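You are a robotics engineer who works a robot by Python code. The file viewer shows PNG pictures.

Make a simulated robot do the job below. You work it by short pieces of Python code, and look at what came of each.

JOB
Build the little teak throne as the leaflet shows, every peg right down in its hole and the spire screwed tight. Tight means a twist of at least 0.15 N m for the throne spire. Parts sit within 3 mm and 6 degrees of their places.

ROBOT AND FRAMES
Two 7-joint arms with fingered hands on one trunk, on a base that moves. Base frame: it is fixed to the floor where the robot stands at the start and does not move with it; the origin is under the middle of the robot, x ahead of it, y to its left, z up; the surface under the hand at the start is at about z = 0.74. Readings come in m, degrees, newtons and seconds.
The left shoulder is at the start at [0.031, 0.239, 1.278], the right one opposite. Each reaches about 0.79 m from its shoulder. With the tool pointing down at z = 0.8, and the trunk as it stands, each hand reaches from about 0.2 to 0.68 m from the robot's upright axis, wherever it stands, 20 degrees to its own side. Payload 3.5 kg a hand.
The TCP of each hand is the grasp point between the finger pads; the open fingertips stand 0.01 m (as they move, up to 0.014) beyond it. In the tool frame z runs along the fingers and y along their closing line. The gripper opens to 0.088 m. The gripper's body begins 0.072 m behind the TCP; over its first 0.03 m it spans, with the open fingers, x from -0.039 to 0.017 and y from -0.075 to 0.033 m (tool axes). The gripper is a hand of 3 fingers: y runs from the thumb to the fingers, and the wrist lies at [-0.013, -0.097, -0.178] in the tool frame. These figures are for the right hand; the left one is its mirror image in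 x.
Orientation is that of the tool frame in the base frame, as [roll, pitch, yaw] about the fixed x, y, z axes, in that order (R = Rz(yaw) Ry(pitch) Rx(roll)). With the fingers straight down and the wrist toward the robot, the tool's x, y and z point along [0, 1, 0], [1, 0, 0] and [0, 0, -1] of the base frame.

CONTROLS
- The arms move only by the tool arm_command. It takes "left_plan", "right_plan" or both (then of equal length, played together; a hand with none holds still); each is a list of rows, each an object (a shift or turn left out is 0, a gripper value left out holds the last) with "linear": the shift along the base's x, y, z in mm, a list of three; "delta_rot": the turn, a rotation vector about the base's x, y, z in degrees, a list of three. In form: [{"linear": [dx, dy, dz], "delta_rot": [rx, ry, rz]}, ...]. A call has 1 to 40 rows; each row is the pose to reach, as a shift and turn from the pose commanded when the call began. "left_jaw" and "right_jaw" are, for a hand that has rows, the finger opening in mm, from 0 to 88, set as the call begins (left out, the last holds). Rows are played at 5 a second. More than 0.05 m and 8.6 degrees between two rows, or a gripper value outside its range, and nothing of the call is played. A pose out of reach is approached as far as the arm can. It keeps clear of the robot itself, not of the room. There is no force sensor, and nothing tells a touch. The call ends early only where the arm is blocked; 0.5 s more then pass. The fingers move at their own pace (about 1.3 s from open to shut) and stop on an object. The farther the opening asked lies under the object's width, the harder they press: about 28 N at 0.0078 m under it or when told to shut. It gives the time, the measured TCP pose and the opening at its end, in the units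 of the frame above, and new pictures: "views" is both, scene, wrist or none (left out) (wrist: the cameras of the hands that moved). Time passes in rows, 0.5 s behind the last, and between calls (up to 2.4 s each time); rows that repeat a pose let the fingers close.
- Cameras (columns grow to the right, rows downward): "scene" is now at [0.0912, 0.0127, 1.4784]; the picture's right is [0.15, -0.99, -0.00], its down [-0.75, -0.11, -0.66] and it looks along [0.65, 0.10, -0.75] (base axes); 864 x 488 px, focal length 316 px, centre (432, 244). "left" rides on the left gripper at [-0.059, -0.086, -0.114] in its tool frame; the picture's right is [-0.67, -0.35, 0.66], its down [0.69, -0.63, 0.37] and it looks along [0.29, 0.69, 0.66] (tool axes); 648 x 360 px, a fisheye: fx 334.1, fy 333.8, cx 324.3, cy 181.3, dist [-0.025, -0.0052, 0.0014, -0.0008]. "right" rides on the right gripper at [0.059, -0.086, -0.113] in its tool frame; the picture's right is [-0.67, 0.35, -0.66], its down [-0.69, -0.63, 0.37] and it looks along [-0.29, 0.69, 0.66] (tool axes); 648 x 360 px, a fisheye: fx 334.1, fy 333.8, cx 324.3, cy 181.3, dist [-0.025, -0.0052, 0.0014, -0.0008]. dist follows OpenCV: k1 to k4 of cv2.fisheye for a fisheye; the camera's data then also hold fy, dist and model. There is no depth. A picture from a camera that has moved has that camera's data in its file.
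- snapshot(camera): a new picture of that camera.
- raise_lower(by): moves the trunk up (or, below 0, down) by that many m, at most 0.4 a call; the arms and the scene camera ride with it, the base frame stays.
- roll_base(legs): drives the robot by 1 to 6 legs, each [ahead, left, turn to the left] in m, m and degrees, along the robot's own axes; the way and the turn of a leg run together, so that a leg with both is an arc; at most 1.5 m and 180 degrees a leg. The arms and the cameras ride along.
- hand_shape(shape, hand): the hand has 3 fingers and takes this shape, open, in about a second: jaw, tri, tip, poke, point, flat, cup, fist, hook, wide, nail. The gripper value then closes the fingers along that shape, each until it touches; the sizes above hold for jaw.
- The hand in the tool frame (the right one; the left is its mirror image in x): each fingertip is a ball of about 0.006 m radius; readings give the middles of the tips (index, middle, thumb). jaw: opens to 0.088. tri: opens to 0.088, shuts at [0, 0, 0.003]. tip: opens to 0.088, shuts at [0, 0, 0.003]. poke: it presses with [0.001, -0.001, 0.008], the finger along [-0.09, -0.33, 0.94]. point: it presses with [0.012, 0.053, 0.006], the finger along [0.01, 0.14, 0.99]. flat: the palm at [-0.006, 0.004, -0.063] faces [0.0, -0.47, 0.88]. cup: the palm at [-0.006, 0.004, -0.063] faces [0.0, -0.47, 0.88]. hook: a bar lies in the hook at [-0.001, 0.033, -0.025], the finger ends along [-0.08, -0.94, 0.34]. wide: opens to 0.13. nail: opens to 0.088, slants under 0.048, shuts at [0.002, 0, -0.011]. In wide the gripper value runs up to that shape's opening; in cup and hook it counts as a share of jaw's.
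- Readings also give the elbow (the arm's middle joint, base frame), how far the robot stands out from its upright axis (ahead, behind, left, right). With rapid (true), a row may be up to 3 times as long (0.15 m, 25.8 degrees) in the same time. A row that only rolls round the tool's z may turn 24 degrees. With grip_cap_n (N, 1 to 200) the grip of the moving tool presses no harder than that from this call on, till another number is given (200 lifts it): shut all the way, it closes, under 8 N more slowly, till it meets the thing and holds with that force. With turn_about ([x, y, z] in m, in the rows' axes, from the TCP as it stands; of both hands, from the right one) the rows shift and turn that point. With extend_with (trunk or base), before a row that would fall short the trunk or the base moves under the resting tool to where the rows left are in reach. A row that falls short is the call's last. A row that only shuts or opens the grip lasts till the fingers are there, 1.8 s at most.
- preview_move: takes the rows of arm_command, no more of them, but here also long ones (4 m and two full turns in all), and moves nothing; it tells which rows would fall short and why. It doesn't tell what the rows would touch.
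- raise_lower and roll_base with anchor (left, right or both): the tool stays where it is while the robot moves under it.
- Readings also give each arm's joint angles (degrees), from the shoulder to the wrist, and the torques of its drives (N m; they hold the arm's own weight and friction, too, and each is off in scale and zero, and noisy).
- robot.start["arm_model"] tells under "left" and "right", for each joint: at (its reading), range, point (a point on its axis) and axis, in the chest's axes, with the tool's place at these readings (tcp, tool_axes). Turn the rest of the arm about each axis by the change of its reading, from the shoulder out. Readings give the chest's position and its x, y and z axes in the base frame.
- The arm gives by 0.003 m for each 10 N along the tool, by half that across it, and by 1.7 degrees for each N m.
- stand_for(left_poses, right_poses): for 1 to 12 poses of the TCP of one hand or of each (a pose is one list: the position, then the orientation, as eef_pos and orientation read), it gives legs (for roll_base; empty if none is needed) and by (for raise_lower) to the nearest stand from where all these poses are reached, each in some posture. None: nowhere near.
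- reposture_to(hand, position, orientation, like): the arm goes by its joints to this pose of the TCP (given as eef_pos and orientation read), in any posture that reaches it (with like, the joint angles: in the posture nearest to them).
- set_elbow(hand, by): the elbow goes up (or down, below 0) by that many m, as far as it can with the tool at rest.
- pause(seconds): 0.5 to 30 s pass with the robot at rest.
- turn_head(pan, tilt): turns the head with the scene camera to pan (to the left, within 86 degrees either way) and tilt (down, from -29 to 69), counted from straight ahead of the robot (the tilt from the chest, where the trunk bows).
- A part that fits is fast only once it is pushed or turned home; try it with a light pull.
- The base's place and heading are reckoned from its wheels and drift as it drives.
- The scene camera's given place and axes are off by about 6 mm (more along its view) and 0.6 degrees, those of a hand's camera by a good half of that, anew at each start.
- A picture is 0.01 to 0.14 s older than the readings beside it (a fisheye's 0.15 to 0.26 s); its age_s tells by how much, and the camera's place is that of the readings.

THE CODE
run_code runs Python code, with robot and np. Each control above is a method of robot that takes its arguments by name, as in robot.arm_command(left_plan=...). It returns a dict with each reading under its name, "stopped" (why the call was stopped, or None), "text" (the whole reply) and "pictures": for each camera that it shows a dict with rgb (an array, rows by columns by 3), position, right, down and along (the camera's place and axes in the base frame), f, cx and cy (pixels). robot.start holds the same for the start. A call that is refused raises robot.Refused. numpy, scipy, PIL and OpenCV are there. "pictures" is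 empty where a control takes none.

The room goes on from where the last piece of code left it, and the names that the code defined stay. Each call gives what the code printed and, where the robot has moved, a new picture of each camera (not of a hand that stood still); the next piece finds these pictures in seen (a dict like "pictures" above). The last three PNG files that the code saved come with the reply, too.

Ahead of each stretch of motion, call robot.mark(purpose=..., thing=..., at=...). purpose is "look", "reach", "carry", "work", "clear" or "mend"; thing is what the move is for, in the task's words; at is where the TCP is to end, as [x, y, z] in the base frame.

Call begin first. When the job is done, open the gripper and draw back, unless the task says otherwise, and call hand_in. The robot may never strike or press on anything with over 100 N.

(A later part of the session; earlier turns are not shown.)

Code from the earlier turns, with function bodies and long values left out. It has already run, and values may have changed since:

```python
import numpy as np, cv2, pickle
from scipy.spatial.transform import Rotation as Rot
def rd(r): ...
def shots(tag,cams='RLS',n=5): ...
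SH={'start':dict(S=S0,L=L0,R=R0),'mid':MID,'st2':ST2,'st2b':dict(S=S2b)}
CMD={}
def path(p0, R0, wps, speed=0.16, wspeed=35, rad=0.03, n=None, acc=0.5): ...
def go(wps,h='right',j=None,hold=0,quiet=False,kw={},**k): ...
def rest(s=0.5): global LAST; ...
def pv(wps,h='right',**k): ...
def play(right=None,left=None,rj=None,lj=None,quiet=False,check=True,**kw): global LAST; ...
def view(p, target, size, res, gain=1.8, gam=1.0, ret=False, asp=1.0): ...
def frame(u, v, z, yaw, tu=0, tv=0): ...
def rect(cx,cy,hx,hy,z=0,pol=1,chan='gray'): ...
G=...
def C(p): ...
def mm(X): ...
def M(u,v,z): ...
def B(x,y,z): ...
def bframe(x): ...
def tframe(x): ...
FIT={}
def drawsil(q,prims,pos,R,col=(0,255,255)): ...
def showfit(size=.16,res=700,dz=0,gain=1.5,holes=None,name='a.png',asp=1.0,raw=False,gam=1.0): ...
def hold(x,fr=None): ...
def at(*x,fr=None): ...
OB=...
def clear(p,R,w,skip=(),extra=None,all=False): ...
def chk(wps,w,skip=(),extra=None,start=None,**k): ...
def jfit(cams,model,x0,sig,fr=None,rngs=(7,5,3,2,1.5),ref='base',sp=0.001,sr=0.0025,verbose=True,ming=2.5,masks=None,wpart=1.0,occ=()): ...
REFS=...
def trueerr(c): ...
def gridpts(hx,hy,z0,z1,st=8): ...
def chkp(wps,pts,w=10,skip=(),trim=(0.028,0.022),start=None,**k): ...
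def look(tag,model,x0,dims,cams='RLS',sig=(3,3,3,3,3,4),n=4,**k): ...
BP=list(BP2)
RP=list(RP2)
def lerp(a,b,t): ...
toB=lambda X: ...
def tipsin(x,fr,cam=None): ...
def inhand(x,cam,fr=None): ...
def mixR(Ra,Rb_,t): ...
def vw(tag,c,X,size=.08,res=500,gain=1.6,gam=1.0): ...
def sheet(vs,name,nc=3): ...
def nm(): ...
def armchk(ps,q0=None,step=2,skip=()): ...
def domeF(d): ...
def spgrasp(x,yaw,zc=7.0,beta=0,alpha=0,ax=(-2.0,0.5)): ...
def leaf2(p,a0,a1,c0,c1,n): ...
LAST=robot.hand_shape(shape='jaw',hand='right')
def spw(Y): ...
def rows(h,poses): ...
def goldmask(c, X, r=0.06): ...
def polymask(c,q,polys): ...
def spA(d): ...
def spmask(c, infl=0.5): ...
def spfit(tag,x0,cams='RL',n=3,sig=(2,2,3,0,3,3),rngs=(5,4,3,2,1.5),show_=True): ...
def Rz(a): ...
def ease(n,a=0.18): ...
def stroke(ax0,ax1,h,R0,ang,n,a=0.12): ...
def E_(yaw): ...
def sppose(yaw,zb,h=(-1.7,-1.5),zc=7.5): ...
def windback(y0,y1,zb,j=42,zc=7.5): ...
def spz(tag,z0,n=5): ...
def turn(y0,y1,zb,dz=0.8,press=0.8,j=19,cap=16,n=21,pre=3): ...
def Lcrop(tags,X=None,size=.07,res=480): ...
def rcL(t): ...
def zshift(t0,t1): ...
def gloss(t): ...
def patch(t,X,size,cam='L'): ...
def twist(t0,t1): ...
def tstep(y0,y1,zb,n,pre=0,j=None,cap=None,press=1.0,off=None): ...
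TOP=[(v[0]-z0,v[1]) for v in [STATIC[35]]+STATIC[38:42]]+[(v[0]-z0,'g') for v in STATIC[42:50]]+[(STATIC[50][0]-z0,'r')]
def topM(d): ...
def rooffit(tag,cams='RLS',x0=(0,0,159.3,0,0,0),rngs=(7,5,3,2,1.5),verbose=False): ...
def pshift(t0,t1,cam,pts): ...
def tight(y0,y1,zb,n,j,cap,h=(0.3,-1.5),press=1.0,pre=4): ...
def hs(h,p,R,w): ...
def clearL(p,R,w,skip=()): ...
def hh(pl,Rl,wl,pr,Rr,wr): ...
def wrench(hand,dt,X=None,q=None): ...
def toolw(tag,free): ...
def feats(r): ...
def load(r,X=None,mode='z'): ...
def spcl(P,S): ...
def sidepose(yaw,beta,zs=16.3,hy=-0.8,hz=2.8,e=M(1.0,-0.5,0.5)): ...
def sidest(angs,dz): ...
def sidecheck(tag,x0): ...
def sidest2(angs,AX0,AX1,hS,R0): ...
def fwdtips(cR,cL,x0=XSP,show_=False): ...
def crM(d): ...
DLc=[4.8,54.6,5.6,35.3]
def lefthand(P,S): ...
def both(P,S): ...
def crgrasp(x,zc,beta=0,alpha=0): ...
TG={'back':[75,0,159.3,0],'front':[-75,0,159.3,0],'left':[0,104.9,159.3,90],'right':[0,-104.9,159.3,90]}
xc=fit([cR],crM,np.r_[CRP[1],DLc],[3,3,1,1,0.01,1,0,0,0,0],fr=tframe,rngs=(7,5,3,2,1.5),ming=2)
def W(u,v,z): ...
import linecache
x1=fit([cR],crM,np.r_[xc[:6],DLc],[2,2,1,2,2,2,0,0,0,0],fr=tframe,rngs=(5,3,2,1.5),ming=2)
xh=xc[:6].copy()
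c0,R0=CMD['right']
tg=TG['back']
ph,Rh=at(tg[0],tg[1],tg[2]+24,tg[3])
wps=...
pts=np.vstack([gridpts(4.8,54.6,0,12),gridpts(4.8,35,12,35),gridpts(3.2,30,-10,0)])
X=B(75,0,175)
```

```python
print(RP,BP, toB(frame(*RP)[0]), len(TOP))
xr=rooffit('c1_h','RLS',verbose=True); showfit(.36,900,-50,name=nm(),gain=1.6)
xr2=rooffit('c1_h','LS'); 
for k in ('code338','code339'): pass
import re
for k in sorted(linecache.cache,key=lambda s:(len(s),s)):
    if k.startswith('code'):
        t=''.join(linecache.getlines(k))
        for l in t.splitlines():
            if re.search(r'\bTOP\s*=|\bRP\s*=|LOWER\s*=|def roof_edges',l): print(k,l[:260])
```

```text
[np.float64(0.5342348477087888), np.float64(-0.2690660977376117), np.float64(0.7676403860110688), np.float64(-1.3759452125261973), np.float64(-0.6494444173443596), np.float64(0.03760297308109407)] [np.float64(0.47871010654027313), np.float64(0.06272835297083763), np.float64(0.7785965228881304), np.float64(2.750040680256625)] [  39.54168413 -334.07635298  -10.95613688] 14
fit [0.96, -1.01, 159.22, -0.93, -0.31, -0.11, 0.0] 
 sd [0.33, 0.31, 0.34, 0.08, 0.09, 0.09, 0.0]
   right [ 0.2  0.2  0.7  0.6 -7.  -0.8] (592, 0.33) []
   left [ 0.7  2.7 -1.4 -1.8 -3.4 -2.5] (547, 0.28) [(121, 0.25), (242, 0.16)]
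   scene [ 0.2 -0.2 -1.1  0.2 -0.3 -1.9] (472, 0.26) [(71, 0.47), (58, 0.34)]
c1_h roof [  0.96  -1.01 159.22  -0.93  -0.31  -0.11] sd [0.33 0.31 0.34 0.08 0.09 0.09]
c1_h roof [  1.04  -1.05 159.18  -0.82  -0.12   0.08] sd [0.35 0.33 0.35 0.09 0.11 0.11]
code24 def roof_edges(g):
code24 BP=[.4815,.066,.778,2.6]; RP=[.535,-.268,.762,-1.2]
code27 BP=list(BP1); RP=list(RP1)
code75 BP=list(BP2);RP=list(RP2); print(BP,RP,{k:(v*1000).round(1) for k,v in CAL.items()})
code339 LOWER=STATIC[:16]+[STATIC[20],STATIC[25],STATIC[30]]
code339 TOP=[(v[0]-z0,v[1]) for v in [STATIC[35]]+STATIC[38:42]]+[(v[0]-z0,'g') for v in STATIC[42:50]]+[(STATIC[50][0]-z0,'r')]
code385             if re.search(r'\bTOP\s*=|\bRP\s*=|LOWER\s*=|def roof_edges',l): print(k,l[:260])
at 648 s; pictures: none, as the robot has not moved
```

```python
def src(name):
    out=None
    for k in sorted([k for k in linecache.cache if k.startswith('code')],key=lambda s:(len(s),s)):
        L=linecache.getlines(k)
        for i,l in enumerate(L):
            if l.startswith('def '+name+'('):
                j=i+1
                while j<len(L) and (L[j].startswith(' ') or not L[j].strip()): j+=1
                out=k+'\n'+''.join(L[i:j])
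    return out
for n_ in ('roof_edges','rect','plate','bframe','place','jfit','showfit','frame'): print(src(n_))
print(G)
print([( (v[0].min(0)*1000).round(1).tolist(),(v[0].max(0)*1000).round(1).tolist(),v[1]) for v in TOP])
```

```text
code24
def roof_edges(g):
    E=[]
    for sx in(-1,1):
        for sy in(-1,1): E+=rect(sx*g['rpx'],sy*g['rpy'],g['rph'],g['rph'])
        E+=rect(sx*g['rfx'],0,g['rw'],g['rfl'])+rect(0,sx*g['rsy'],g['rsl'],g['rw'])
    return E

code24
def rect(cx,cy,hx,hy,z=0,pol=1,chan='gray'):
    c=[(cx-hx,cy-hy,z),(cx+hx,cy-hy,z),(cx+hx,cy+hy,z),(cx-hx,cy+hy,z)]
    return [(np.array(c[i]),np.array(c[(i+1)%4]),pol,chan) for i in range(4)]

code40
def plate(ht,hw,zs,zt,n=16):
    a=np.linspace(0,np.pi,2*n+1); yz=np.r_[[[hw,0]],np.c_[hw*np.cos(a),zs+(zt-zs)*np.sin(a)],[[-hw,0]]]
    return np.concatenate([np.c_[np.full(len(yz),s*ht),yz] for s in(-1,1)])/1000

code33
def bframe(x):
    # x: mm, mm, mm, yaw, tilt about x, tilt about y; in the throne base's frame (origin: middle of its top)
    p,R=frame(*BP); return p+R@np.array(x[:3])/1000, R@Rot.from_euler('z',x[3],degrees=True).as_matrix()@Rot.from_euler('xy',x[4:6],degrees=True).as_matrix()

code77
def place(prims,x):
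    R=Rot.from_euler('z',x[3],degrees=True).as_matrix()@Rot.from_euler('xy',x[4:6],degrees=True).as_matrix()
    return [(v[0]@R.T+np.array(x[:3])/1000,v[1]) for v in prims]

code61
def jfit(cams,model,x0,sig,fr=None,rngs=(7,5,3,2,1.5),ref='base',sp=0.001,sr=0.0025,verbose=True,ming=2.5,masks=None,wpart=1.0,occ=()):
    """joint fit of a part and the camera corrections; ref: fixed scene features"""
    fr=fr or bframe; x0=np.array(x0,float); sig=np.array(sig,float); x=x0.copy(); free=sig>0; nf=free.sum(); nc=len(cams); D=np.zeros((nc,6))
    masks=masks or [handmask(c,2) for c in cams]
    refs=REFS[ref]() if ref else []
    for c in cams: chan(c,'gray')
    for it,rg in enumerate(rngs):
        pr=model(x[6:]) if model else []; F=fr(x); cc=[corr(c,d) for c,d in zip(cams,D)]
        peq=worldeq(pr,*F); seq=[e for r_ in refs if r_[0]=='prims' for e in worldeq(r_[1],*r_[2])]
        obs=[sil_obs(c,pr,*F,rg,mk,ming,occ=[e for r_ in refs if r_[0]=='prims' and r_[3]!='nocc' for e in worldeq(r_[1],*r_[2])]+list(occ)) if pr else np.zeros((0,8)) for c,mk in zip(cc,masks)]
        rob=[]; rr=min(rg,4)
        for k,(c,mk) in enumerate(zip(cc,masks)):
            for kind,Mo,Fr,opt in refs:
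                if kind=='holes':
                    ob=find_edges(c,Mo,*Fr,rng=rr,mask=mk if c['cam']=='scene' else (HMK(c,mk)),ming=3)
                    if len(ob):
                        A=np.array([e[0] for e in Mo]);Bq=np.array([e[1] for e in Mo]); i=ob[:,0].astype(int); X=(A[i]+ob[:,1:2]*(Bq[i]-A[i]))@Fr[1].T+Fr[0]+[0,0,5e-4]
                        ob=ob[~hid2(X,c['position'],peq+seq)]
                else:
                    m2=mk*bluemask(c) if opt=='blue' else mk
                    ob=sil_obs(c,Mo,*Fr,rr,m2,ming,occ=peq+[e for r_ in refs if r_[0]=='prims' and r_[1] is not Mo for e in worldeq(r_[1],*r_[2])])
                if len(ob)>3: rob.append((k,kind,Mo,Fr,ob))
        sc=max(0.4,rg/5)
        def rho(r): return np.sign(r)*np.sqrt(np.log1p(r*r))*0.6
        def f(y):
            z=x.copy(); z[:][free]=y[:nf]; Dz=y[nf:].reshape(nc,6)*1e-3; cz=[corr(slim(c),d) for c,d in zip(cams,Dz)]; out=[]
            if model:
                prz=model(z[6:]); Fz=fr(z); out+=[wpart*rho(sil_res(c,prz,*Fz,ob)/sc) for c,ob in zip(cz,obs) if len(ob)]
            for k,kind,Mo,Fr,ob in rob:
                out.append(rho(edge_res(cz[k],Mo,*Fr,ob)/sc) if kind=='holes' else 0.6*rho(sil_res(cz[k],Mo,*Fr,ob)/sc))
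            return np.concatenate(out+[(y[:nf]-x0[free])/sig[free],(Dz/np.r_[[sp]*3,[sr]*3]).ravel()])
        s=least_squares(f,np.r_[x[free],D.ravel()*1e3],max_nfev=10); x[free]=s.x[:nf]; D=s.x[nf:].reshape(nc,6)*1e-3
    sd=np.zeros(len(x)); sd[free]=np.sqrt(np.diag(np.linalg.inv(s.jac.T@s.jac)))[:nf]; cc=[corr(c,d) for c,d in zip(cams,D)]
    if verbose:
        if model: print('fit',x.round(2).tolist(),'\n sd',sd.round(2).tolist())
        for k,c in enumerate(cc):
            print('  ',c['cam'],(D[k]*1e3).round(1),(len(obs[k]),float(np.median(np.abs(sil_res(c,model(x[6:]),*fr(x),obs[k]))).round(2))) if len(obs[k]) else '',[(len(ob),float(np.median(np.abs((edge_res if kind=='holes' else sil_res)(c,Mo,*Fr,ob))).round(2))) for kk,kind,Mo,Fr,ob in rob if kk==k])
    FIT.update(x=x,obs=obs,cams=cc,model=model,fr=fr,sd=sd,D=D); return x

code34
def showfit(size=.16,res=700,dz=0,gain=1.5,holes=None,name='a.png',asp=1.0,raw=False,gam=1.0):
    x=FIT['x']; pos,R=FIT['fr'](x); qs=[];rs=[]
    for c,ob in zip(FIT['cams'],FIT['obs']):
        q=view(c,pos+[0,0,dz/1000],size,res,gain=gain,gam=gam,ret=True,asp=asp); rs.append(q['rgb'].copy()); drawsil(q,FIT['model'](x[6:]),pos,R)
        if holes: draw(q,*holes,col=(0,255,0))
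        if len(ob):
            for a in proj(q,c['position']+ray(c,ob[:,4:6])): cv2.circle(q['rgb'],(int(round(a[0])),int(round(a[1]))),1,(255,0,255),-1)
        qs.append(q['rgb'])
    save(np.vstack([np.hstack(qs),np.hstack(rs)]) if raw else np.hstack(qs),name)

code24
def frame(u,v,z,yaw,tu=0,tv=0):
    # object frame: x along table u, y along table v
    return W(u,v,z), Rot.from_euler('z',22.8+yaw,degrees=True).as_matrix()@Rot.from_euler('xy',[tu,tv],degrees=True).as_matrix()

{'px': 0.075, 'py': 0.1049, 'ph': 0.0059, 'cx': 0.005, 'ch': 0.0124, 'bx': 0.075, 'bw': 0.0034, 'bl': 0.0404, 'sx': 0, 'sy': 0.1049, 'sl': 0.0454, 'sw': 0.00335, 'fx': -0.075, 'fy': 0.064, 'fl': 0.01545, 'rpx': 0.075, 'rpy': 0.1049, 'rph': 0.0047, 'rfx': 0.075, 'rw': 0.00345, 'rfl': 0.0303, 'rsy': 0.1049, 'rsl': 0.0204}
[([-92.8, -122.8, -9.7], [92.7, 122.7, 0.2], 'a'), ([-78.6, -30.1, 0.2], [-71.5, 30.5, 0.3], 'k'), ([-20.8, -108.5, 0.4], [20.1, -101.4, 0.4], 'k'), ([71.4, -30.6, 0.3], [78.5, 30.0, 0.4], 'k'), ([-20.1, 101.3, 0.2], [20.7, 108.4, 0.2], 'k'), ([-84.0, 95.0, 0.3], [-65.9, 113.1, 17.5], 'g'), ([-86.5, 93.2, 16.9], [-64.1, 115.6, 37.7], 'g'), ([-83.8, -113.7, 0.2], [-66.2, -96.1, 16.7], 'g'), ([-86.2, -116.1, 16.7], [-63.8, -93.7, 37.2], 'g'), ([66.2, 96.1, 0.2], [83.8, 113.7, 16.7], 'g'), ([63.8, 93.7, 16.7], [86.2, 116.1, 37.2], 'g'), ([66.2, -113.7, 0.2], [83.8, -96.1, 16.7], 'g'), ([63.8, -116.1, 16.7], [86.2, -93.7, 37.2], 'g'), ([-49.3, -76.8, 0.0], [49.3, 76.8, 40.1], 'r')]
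at 648 s; pictures: none, as the robot has not moved
```

```python
XR=[1.0,-1.0,159.25,-0.87,0,0]
def rframe(x):
    p,R=bframe(XR); return p+R@np.array(x[:3])/1000, R@Rot.from_euler('z',x[3],degrees=True).as_matrix()@Rot.from_euler('xy',x[4:6],degrees=True).as_matrix()
def slotE(skip=()):
    E=[]
    for nme,(cx,cy,hx,hy) in {'back':(G['rfx'],0,G['rw'],G['rfl']),'front':(-G['rfx'],0,G['rw'],G['rfl']),'left':(0,G['rsy'],G['rsl'],G['rw']),'right':(0,-G['rsy'],G['rsl'],G['rw'])}.items():
        if nme not in skip: E+=rect(cx,cy,hx,hy)
    return E
PLACED=[]; TOP2=[TOP[0]]+TOP[5:]
REFS['top']=lambda:[('holes',slotE(PLACED),rframe([0]*6),''),('prims',TOP2,rframe([0]*6),'')]
RT={'back':[75,0,0,0,0,0],'front':[-75,0,0,0,0,0],'left':[0,104.9,0,90,0,0],'right':[0,-104.9,0,90,0,0]}
cs=[C(SH['c1_h'][c]) for c in 'RLS']
x=jfit(cs,crM,np.r_[75,0,24,0,0,0,DLc],[3,3,3,3,3,3,.7,.5,.5,.5],fr=rframe,ref='top',sp=0.0015,sr=0.003,rngs=(7,5,3,2,1.5)); showfit(.17,640,5,name=nm(),gain=1.6,raw=True)
print(inhand(x,FIT['cams'][0],rframe)); tipsin(x,rframe,FIT['cams'][0])
```

```text
fit [72.85, 3.46, 22.77, 0.06, -1.5, 1.65, 4.76, 54.25, 5.53, 35.19] 
 sd [0.3, 0.23, 0.3, 0.28, 0.37, 1.22, 0.2, 0.21, 0.39, 0.37]
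   right [ 0.1  0.6  0.8  3.1 -7.3  1.6] (178, 0.13) [(146, 0.19), (380, 0.42)]
   left [ 0.1  1.6 -0.4 -3.2 -1.   0.1] (59, 0.14) [(48, 0.11), (470, 0.27)]
   scene [ 0.3  0.2 -0.5  0.  -0.3  0.2] (30, 0.41) [(72, 0.18), (350, 0.25)]
(array([-0.6, -2.3, 19.4]), array([ 3.71, -1.63,  2.03]))
tips in part frame [[8.1, 5.8, 16.8], [9.1, -9.7, 17.0], [-6.8, -1.4, 16.7]]
at 648 s; pictures: zz149.png
```

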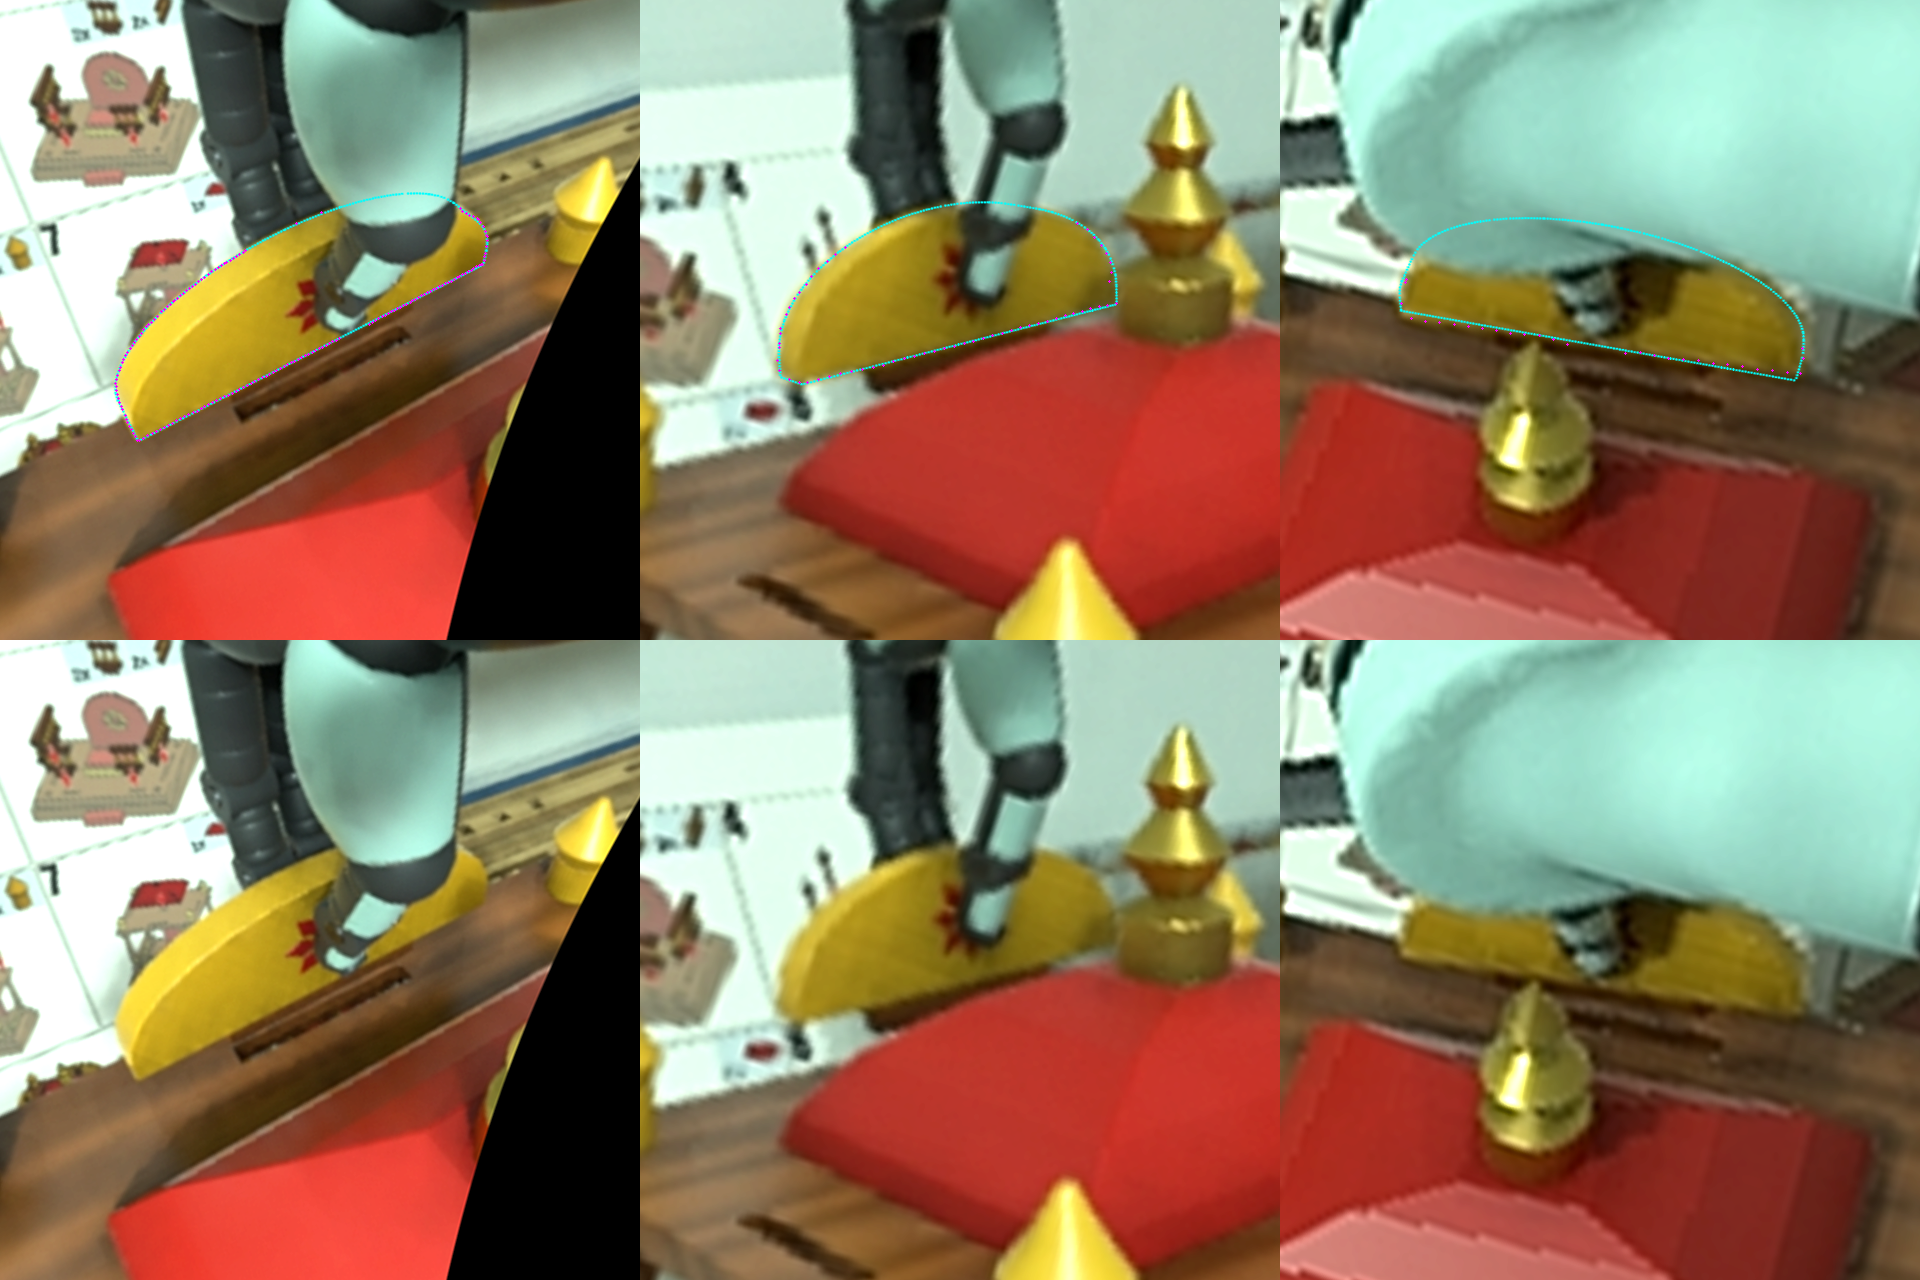

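```python
xcur=x.copy()
def boxp(hx,hy,z0,z1): return np.array([[a,b,c] for a in(-hx,hx) for b in(-hy,hy) for c in(z0,z1)])/1000
qs=[]
for c in FIT['cams'][1:]:
    pos,R=rframe(x); q=view(c,pos+R@[0,0.015,-0.004],.07,800,gain=3.0,gam=0.8,ret=True); qs.append(q['rgb'].copy()); drawsil(q,[(boxp(3.1,29.9,-9,0),'a')],pos,R); qs.append(q['rgb'])
sheet(qs,nm(),2)
```

```text
at 648 s; pictures: zz150.png
```

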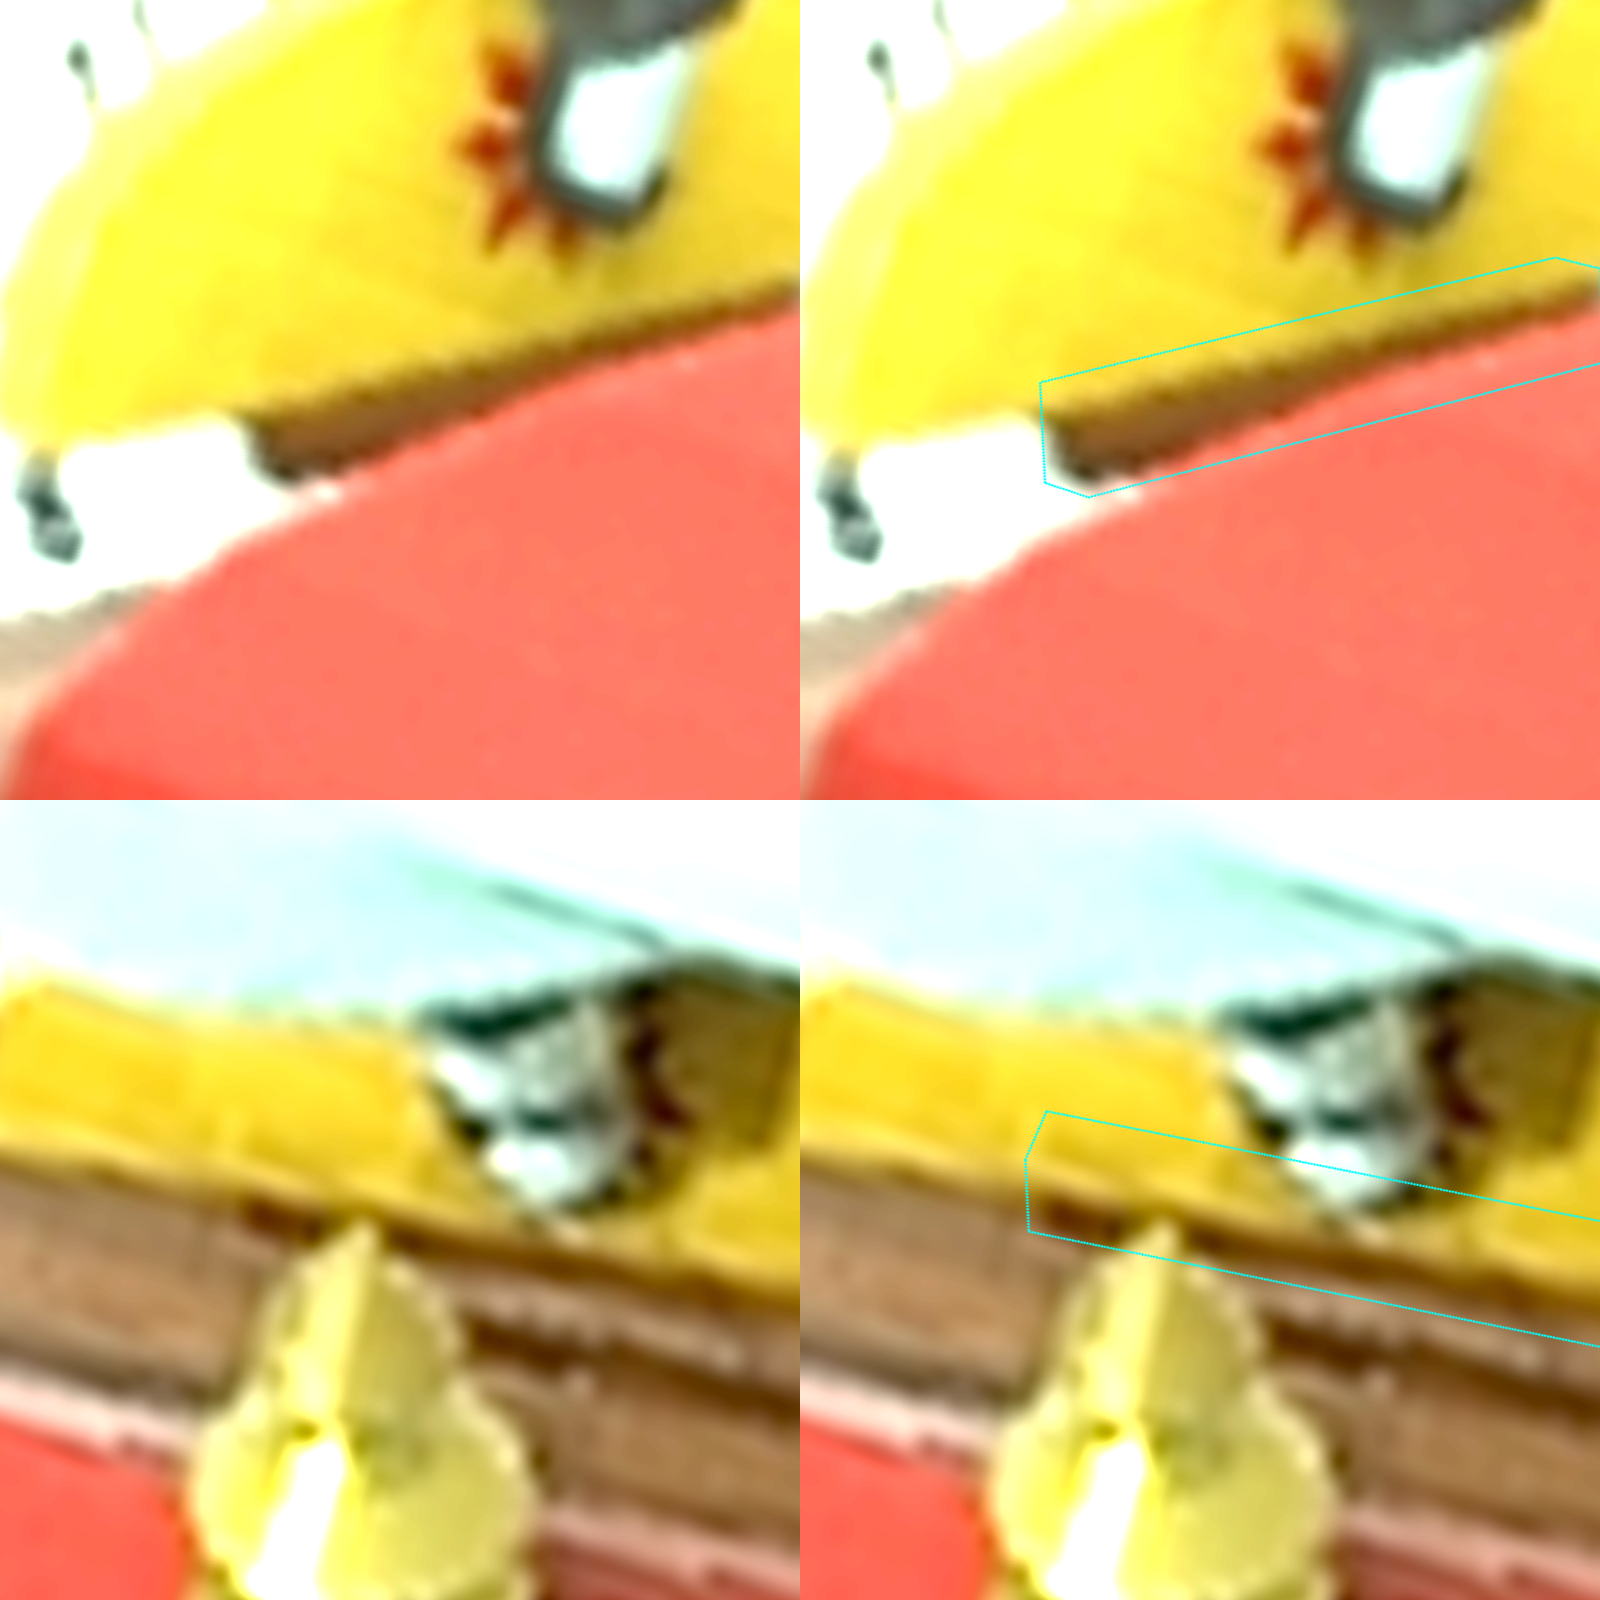

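```python
DLc=[4.8,54.4,5.55,35.2]; TAB=8.2
def rat(*x): return at(*x,fr=rframe)
def rtip(x,tg):
    p,R=rframe(x); q,Rq=rframe(tg); return Rq.T@(p+R@[0,0,-TAB/1000]-q)*1000
def rlook(tag,x0,dims,sig=(3,3,3,2,2,1.5),cams='RLS',rngs=(5,3,2,1.5),verbose=False):
    return look(tag,crM,x0,dims,cams=cams,sig=sig,fr=rframe,ref='top',rngs=rngs,verbose=verbose)
def Zt(tg,z): return list(tg[:2])+[z]+list(tg[3:6])
def calign(tag,x,tg,dims,z1=11.0):
    hold(x,rframe); z0=x[2]
    play(right=[rat(*lerp(np.array(x[:6]),np.array(Zt(tg,z0-0.15*(z0-z1))),0.6)),rat(*Zt(tg,z0-0.35*(z0-z1))),rat(*Zt(tg,z0-0.72*(z0-z1))),rat(*Zt(tg,z1))],quiet=True)
    x=rlook(tag,Zt(tg,z1),dims,verbose=True); print('over',x[:6].round(2),'tip',rtip(x,tg).round(2)); return x
tg=RT['back']; x=calign('c1_h2',xcur,tg,DLc); showfit(.15,640,5,name=nm(),gain=1.6,raw=True)
```

```text
part in tool [ 0.1 -1.3 20.5] [ 4.2 -1.4  1.9]
fit [74.15, -0.56, 11.65, 5.9, 0.99, -0.92, 4.8, 54.4, 5.55, 35.2] 
 sd [0.19, 0.11, 0.26, 0.2, 0.31, 0.3, 0.0, 0.0, 0.0, 0.0]
   right [-1.  -0.1  1.2  1.4 -0.2  1.5] (171, 0.13) [(108, 0.17), (409, 0.33)]
   left [ 0.4  1.7 -0.6 -2.7 -1.7  0. ] (30, 0.12) [(48, 0.12), (473, 0.29)]
   scene [ 0.2  0.2 -0.5  0.1 -0.2 -0.2] (20, 0.15) [(64, 0.29), (316, 0.27)]
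over [74.15 -0.56 11.65  5.9   0.99 -0.92] tip [-0.73 -0.4   3.45]
at 650 s; pictures: scene, right, zz151.png
```

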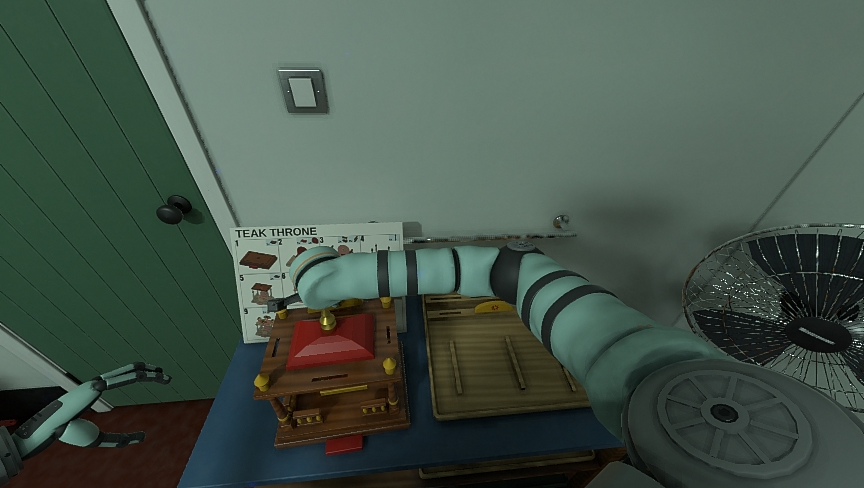

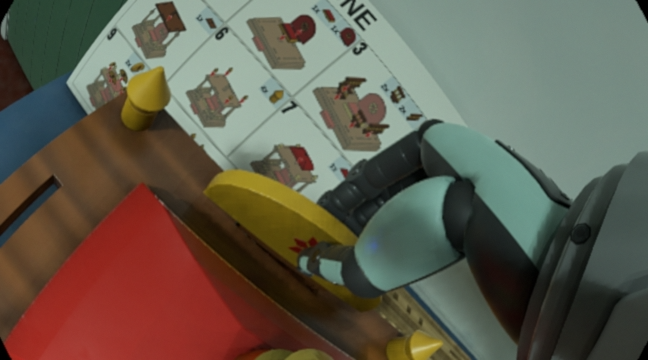

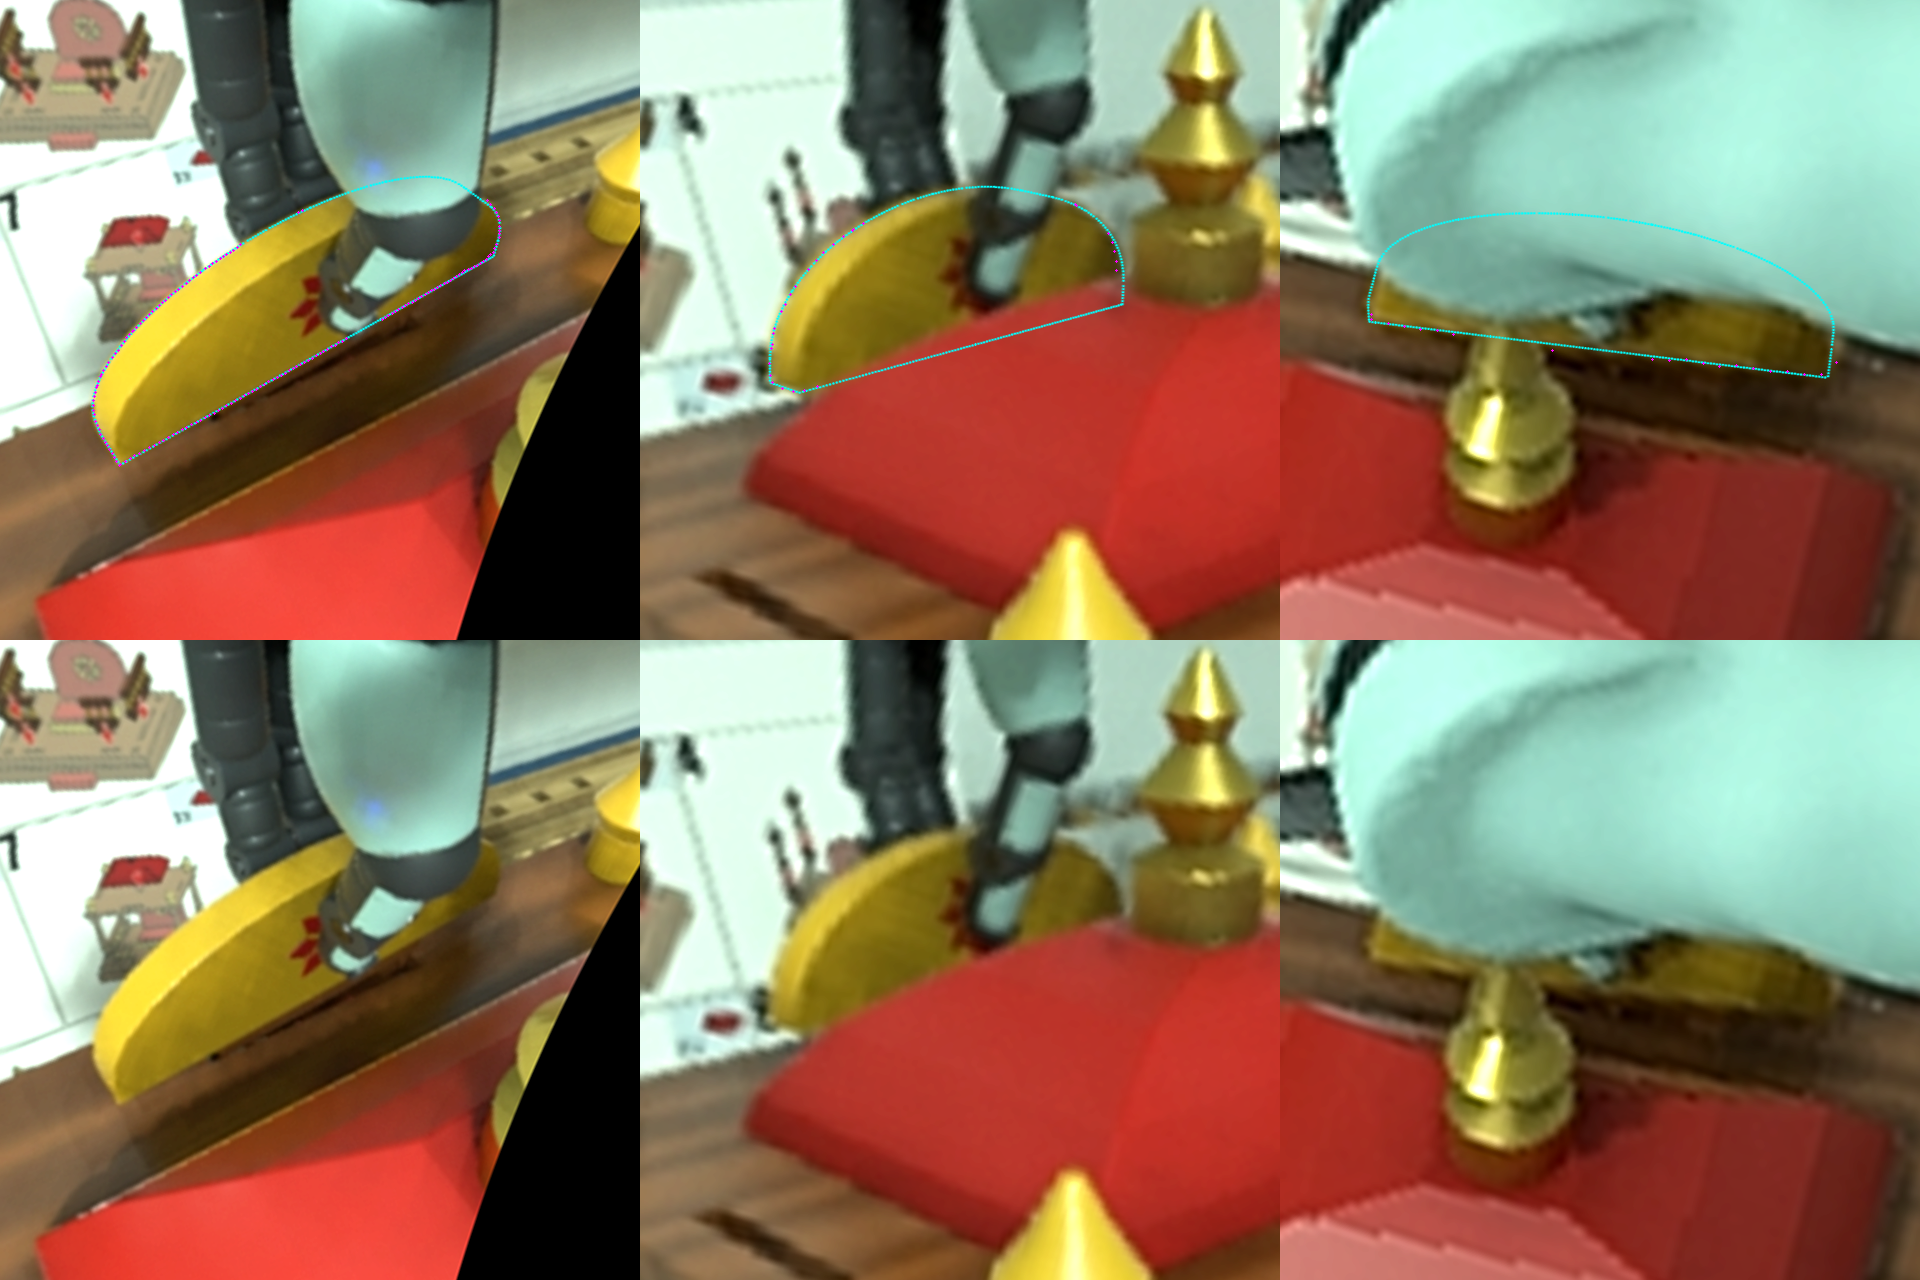

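```python
print(inhand(x,FIT['cams'][0],rframe)); tipsin(x,rframe,FIT['cams'][0]); trueerr(FIT['cams'][0])
for t in ('c1g','c1_h','c1_h2'):
    r_=SH[t]['R']['rd']; print(t,(np.array(r_['right_fingertips'])*1000).round(1).tolist(),[ (k,v) for k,v in r_.items() if 'right' in k and ('grip' in k or 'open' in k or 'width' in k)], load(r_,mode='T')[0].round(2), np.round(r_['right_joint angles'],1) if 'right_joint angles' in r_ else '')
o=shots('c1_h3','R',4)
sheet([cv2.resize(SH[t]['R']['rgb'][120:340,170:420].astype(np.uint8),None,fx=2.6,fy=2.6,interpolation=cv2.INTER_CUBIC) for t in ('c1_h','c1_h2','c1_h3')],nm(),3)
print(LAST['text'][:1800])
```

```text
(array([-1.2, -3.2, 18.9]), array([ 2.96, -0.11, -3.97]))
tips in part frame [[9.3, 5.6, 16.3], [9.2, -9.6, 16.7], [-5.7, 0.2, 16.4]]
true tcp - cmd [ 1.3  0.9 -0.8] [-0.1   0.44  0.03]
c1g [[4.9, 7.7, 2.7], [-11.1, 7.9, 3.4], [-0.2, -7.9, 2.1]] [('right_gripper_width', 0.0036)] [ 0.94  0.6  -0.48  0.02] [ 37.7  51.1 -57.8  65.6  42.1 -49.1  83.4]
c1_h [[5.4, 7.0, 3.3], [-10.1, 7.5, 2.7], [-1.3, -8.1, 2.2]] [('right_gripper_width', 0.004)] [-0.16 -0.07  0.12  0.03] [  63.9   35.   -62.2   92.1   65.1 -108.1  120.2]
c1_h2 [[5.1, 6.5, 3.1], [-10.1, 7.5, 2.7], [-1.3, -8.1, 2.2]] [('right_gripper_width', 0.0034)] [ 0.27  0.2  -0.85  0.02] [  62.    35.9  -62.8   93.3   60.8 -105.   120.6]
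time: 649.8
left_eef_pos: [0.2146, 0.4066, 1.0002]
left_orientation: [150.3, 25.2, 85.2]
left_gripper_width: 0.0605
left_shape: jaw
left_fingertips: [[-0.0053, 0.0361, 0.0025], [0.0094, 0.036, 0.0031], [-0.0001, -0.0381, 0.0026]]
left_joint angles: [17.1, 32.5, -3.4, 100.2, 107.7, -73.9, -4.3]
left_joint torques: [8.07, 5.28, 3.03, 3.26, 0.44, 0.43, -0.03]
left_elbow: [-0.1777, 0.3108, 1.0147]
right_eef_pos: [0.4861, 0.2745, 0.9706]
right_orientation: [176.2, -1.3, 116.5]
right_gripper_width: 0.0034
right_shape: jaw
right_fingertips: [[0.0051, 0.0065, 0.0031], [-0.0101, 0.0075, 0.0027], [-0.0013, -0.0081, 0.0022]]
right_joint angles: [62.0, 35.9, -62.8, 93.3, 60.8, -105.0, 120.6]
right_joint torques: [13.71, 3.65, 5.77, 2.03, -0.39, -0.06, 0.14]
right_elbow: [0.4831, -0.0642, 1.1554]
trunk travel left (down, up): [-0.33, 0.124]
robot x, y, heading: [0.0251, -0.0509, 47.3]
stands out: [0.591, 0.261, 0.464, 0.41]
chest position: [0.0129, -0.0641, 1.253]
chest axes: [[0.6778, 0.7338, -0.0461], [-0.7346, 0.6785, -0.0005], [0.0309, 0.0342, 0.9989]]
head pan, tilt: [-32.0, 37.0]
at 650 s; pictures: zz152.png
```

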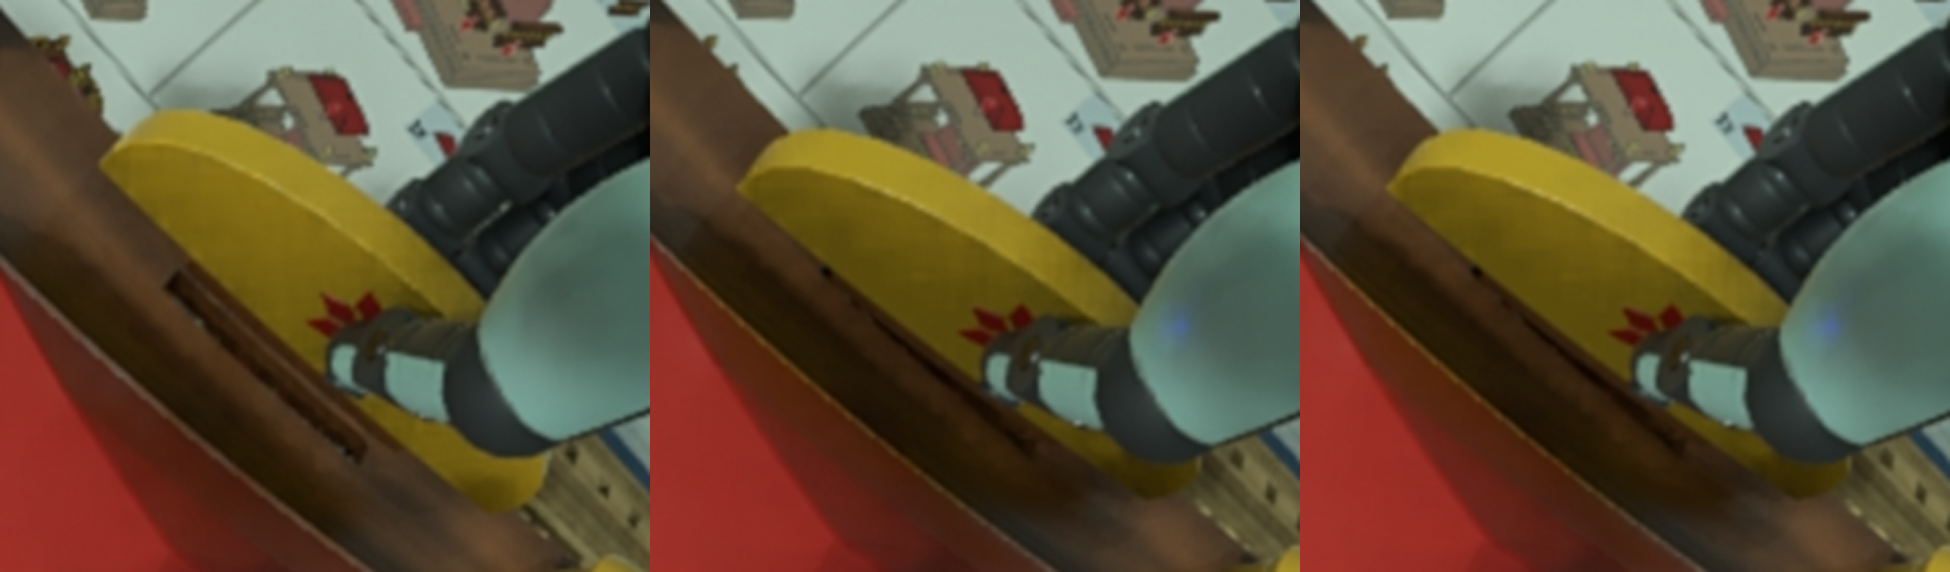

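```python
print(src('rest')); print(src('rd'))
r_=robot.snapshot(camera='right'); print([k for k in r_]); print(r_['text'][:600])
pv_=robot.preview_move(right_plan=[{'linear':[0,0,0]}]); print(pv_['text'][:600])
```

```text
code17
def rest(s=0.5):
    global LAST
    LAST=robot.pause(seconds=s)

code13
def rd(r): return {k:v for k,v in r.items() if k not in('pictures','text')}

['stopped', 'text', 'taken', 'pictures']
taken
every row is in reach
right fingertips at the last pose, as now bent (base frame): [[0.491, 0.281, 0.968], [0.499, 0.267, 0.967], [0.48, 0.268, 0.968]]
at 650 s; pictures: scene
```

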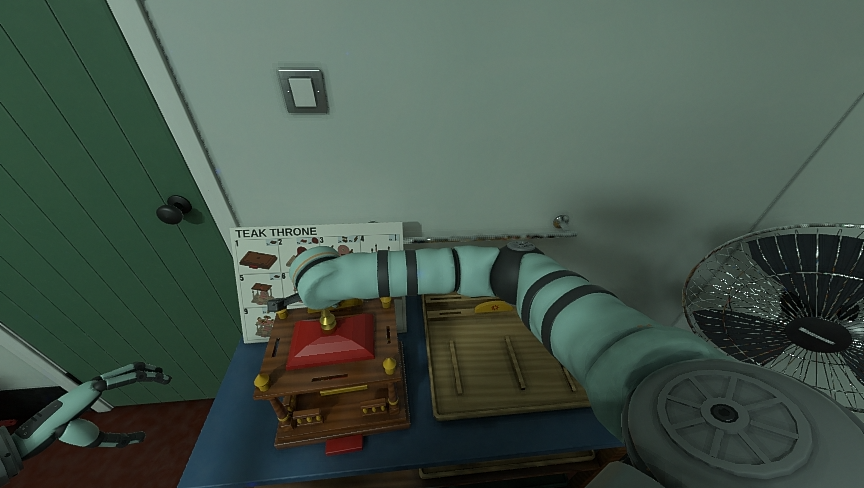

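```python
hold(x,rframe)
play(right=[rat(*lerp(np.array(x[:6]),np.array(Zt(tg,11.2)),s)) for s in (0.3,0.75)]+[rat(*Zt(tg,10.4))],quiet=True)
x=rlook('c1_h4',Zt(tg,10.4),DLc,verbose=True); print('over',x[:6].round(2),'tip',rtip(x,tg).round(2)); print(inhand(x,FIT['cams'][0],rframe)); showfit(.15,640,5,name=nm(),gain=1.6,raw=True); print(load(rd(LAST),mode='T')[0].round(2))
```

```text
part in tool [-0.5 -2.1 19.8] [ 3.4 -0.2 -4. ]
fit [75.03, -0.38, 10.09, -0.28, 0.16, 0.13, 4.8, 54.4, 5.55, 35.2] 
 sd [0.18, 0.13, 0.27, 0.2, 0.31, 0.3, 0.0, 0.0, 0.0, 0.0]
   right [-0.1  0.1  0.3  2.8 -5.2  1.8] (170, 0.13) [(92, 0.24), (381, 0.44)]
   left [ 0.4  1.8 -0.6 -2.4 -2.  -0.1] (30, 0.06) [(48, 0.14), (475, 0.29)]
   scene [ 0.3  0.1 -0.6  0.5 -0.5 -0.9] (23, 0.15) [(68, 0.26), (323, 0.26)]
over [75.03 -0.38 10.09 -0.28  0.16  0.13] tip [ 0.01 -0.36  1.89]
(array([-1.1, -3.2, 18.9]), array([ 3.01,  0.07, -3.62]))
[-0.24 -0.1  -0.02 -0.04]
at 652 s; pictures: scene, right, zz153.png
```

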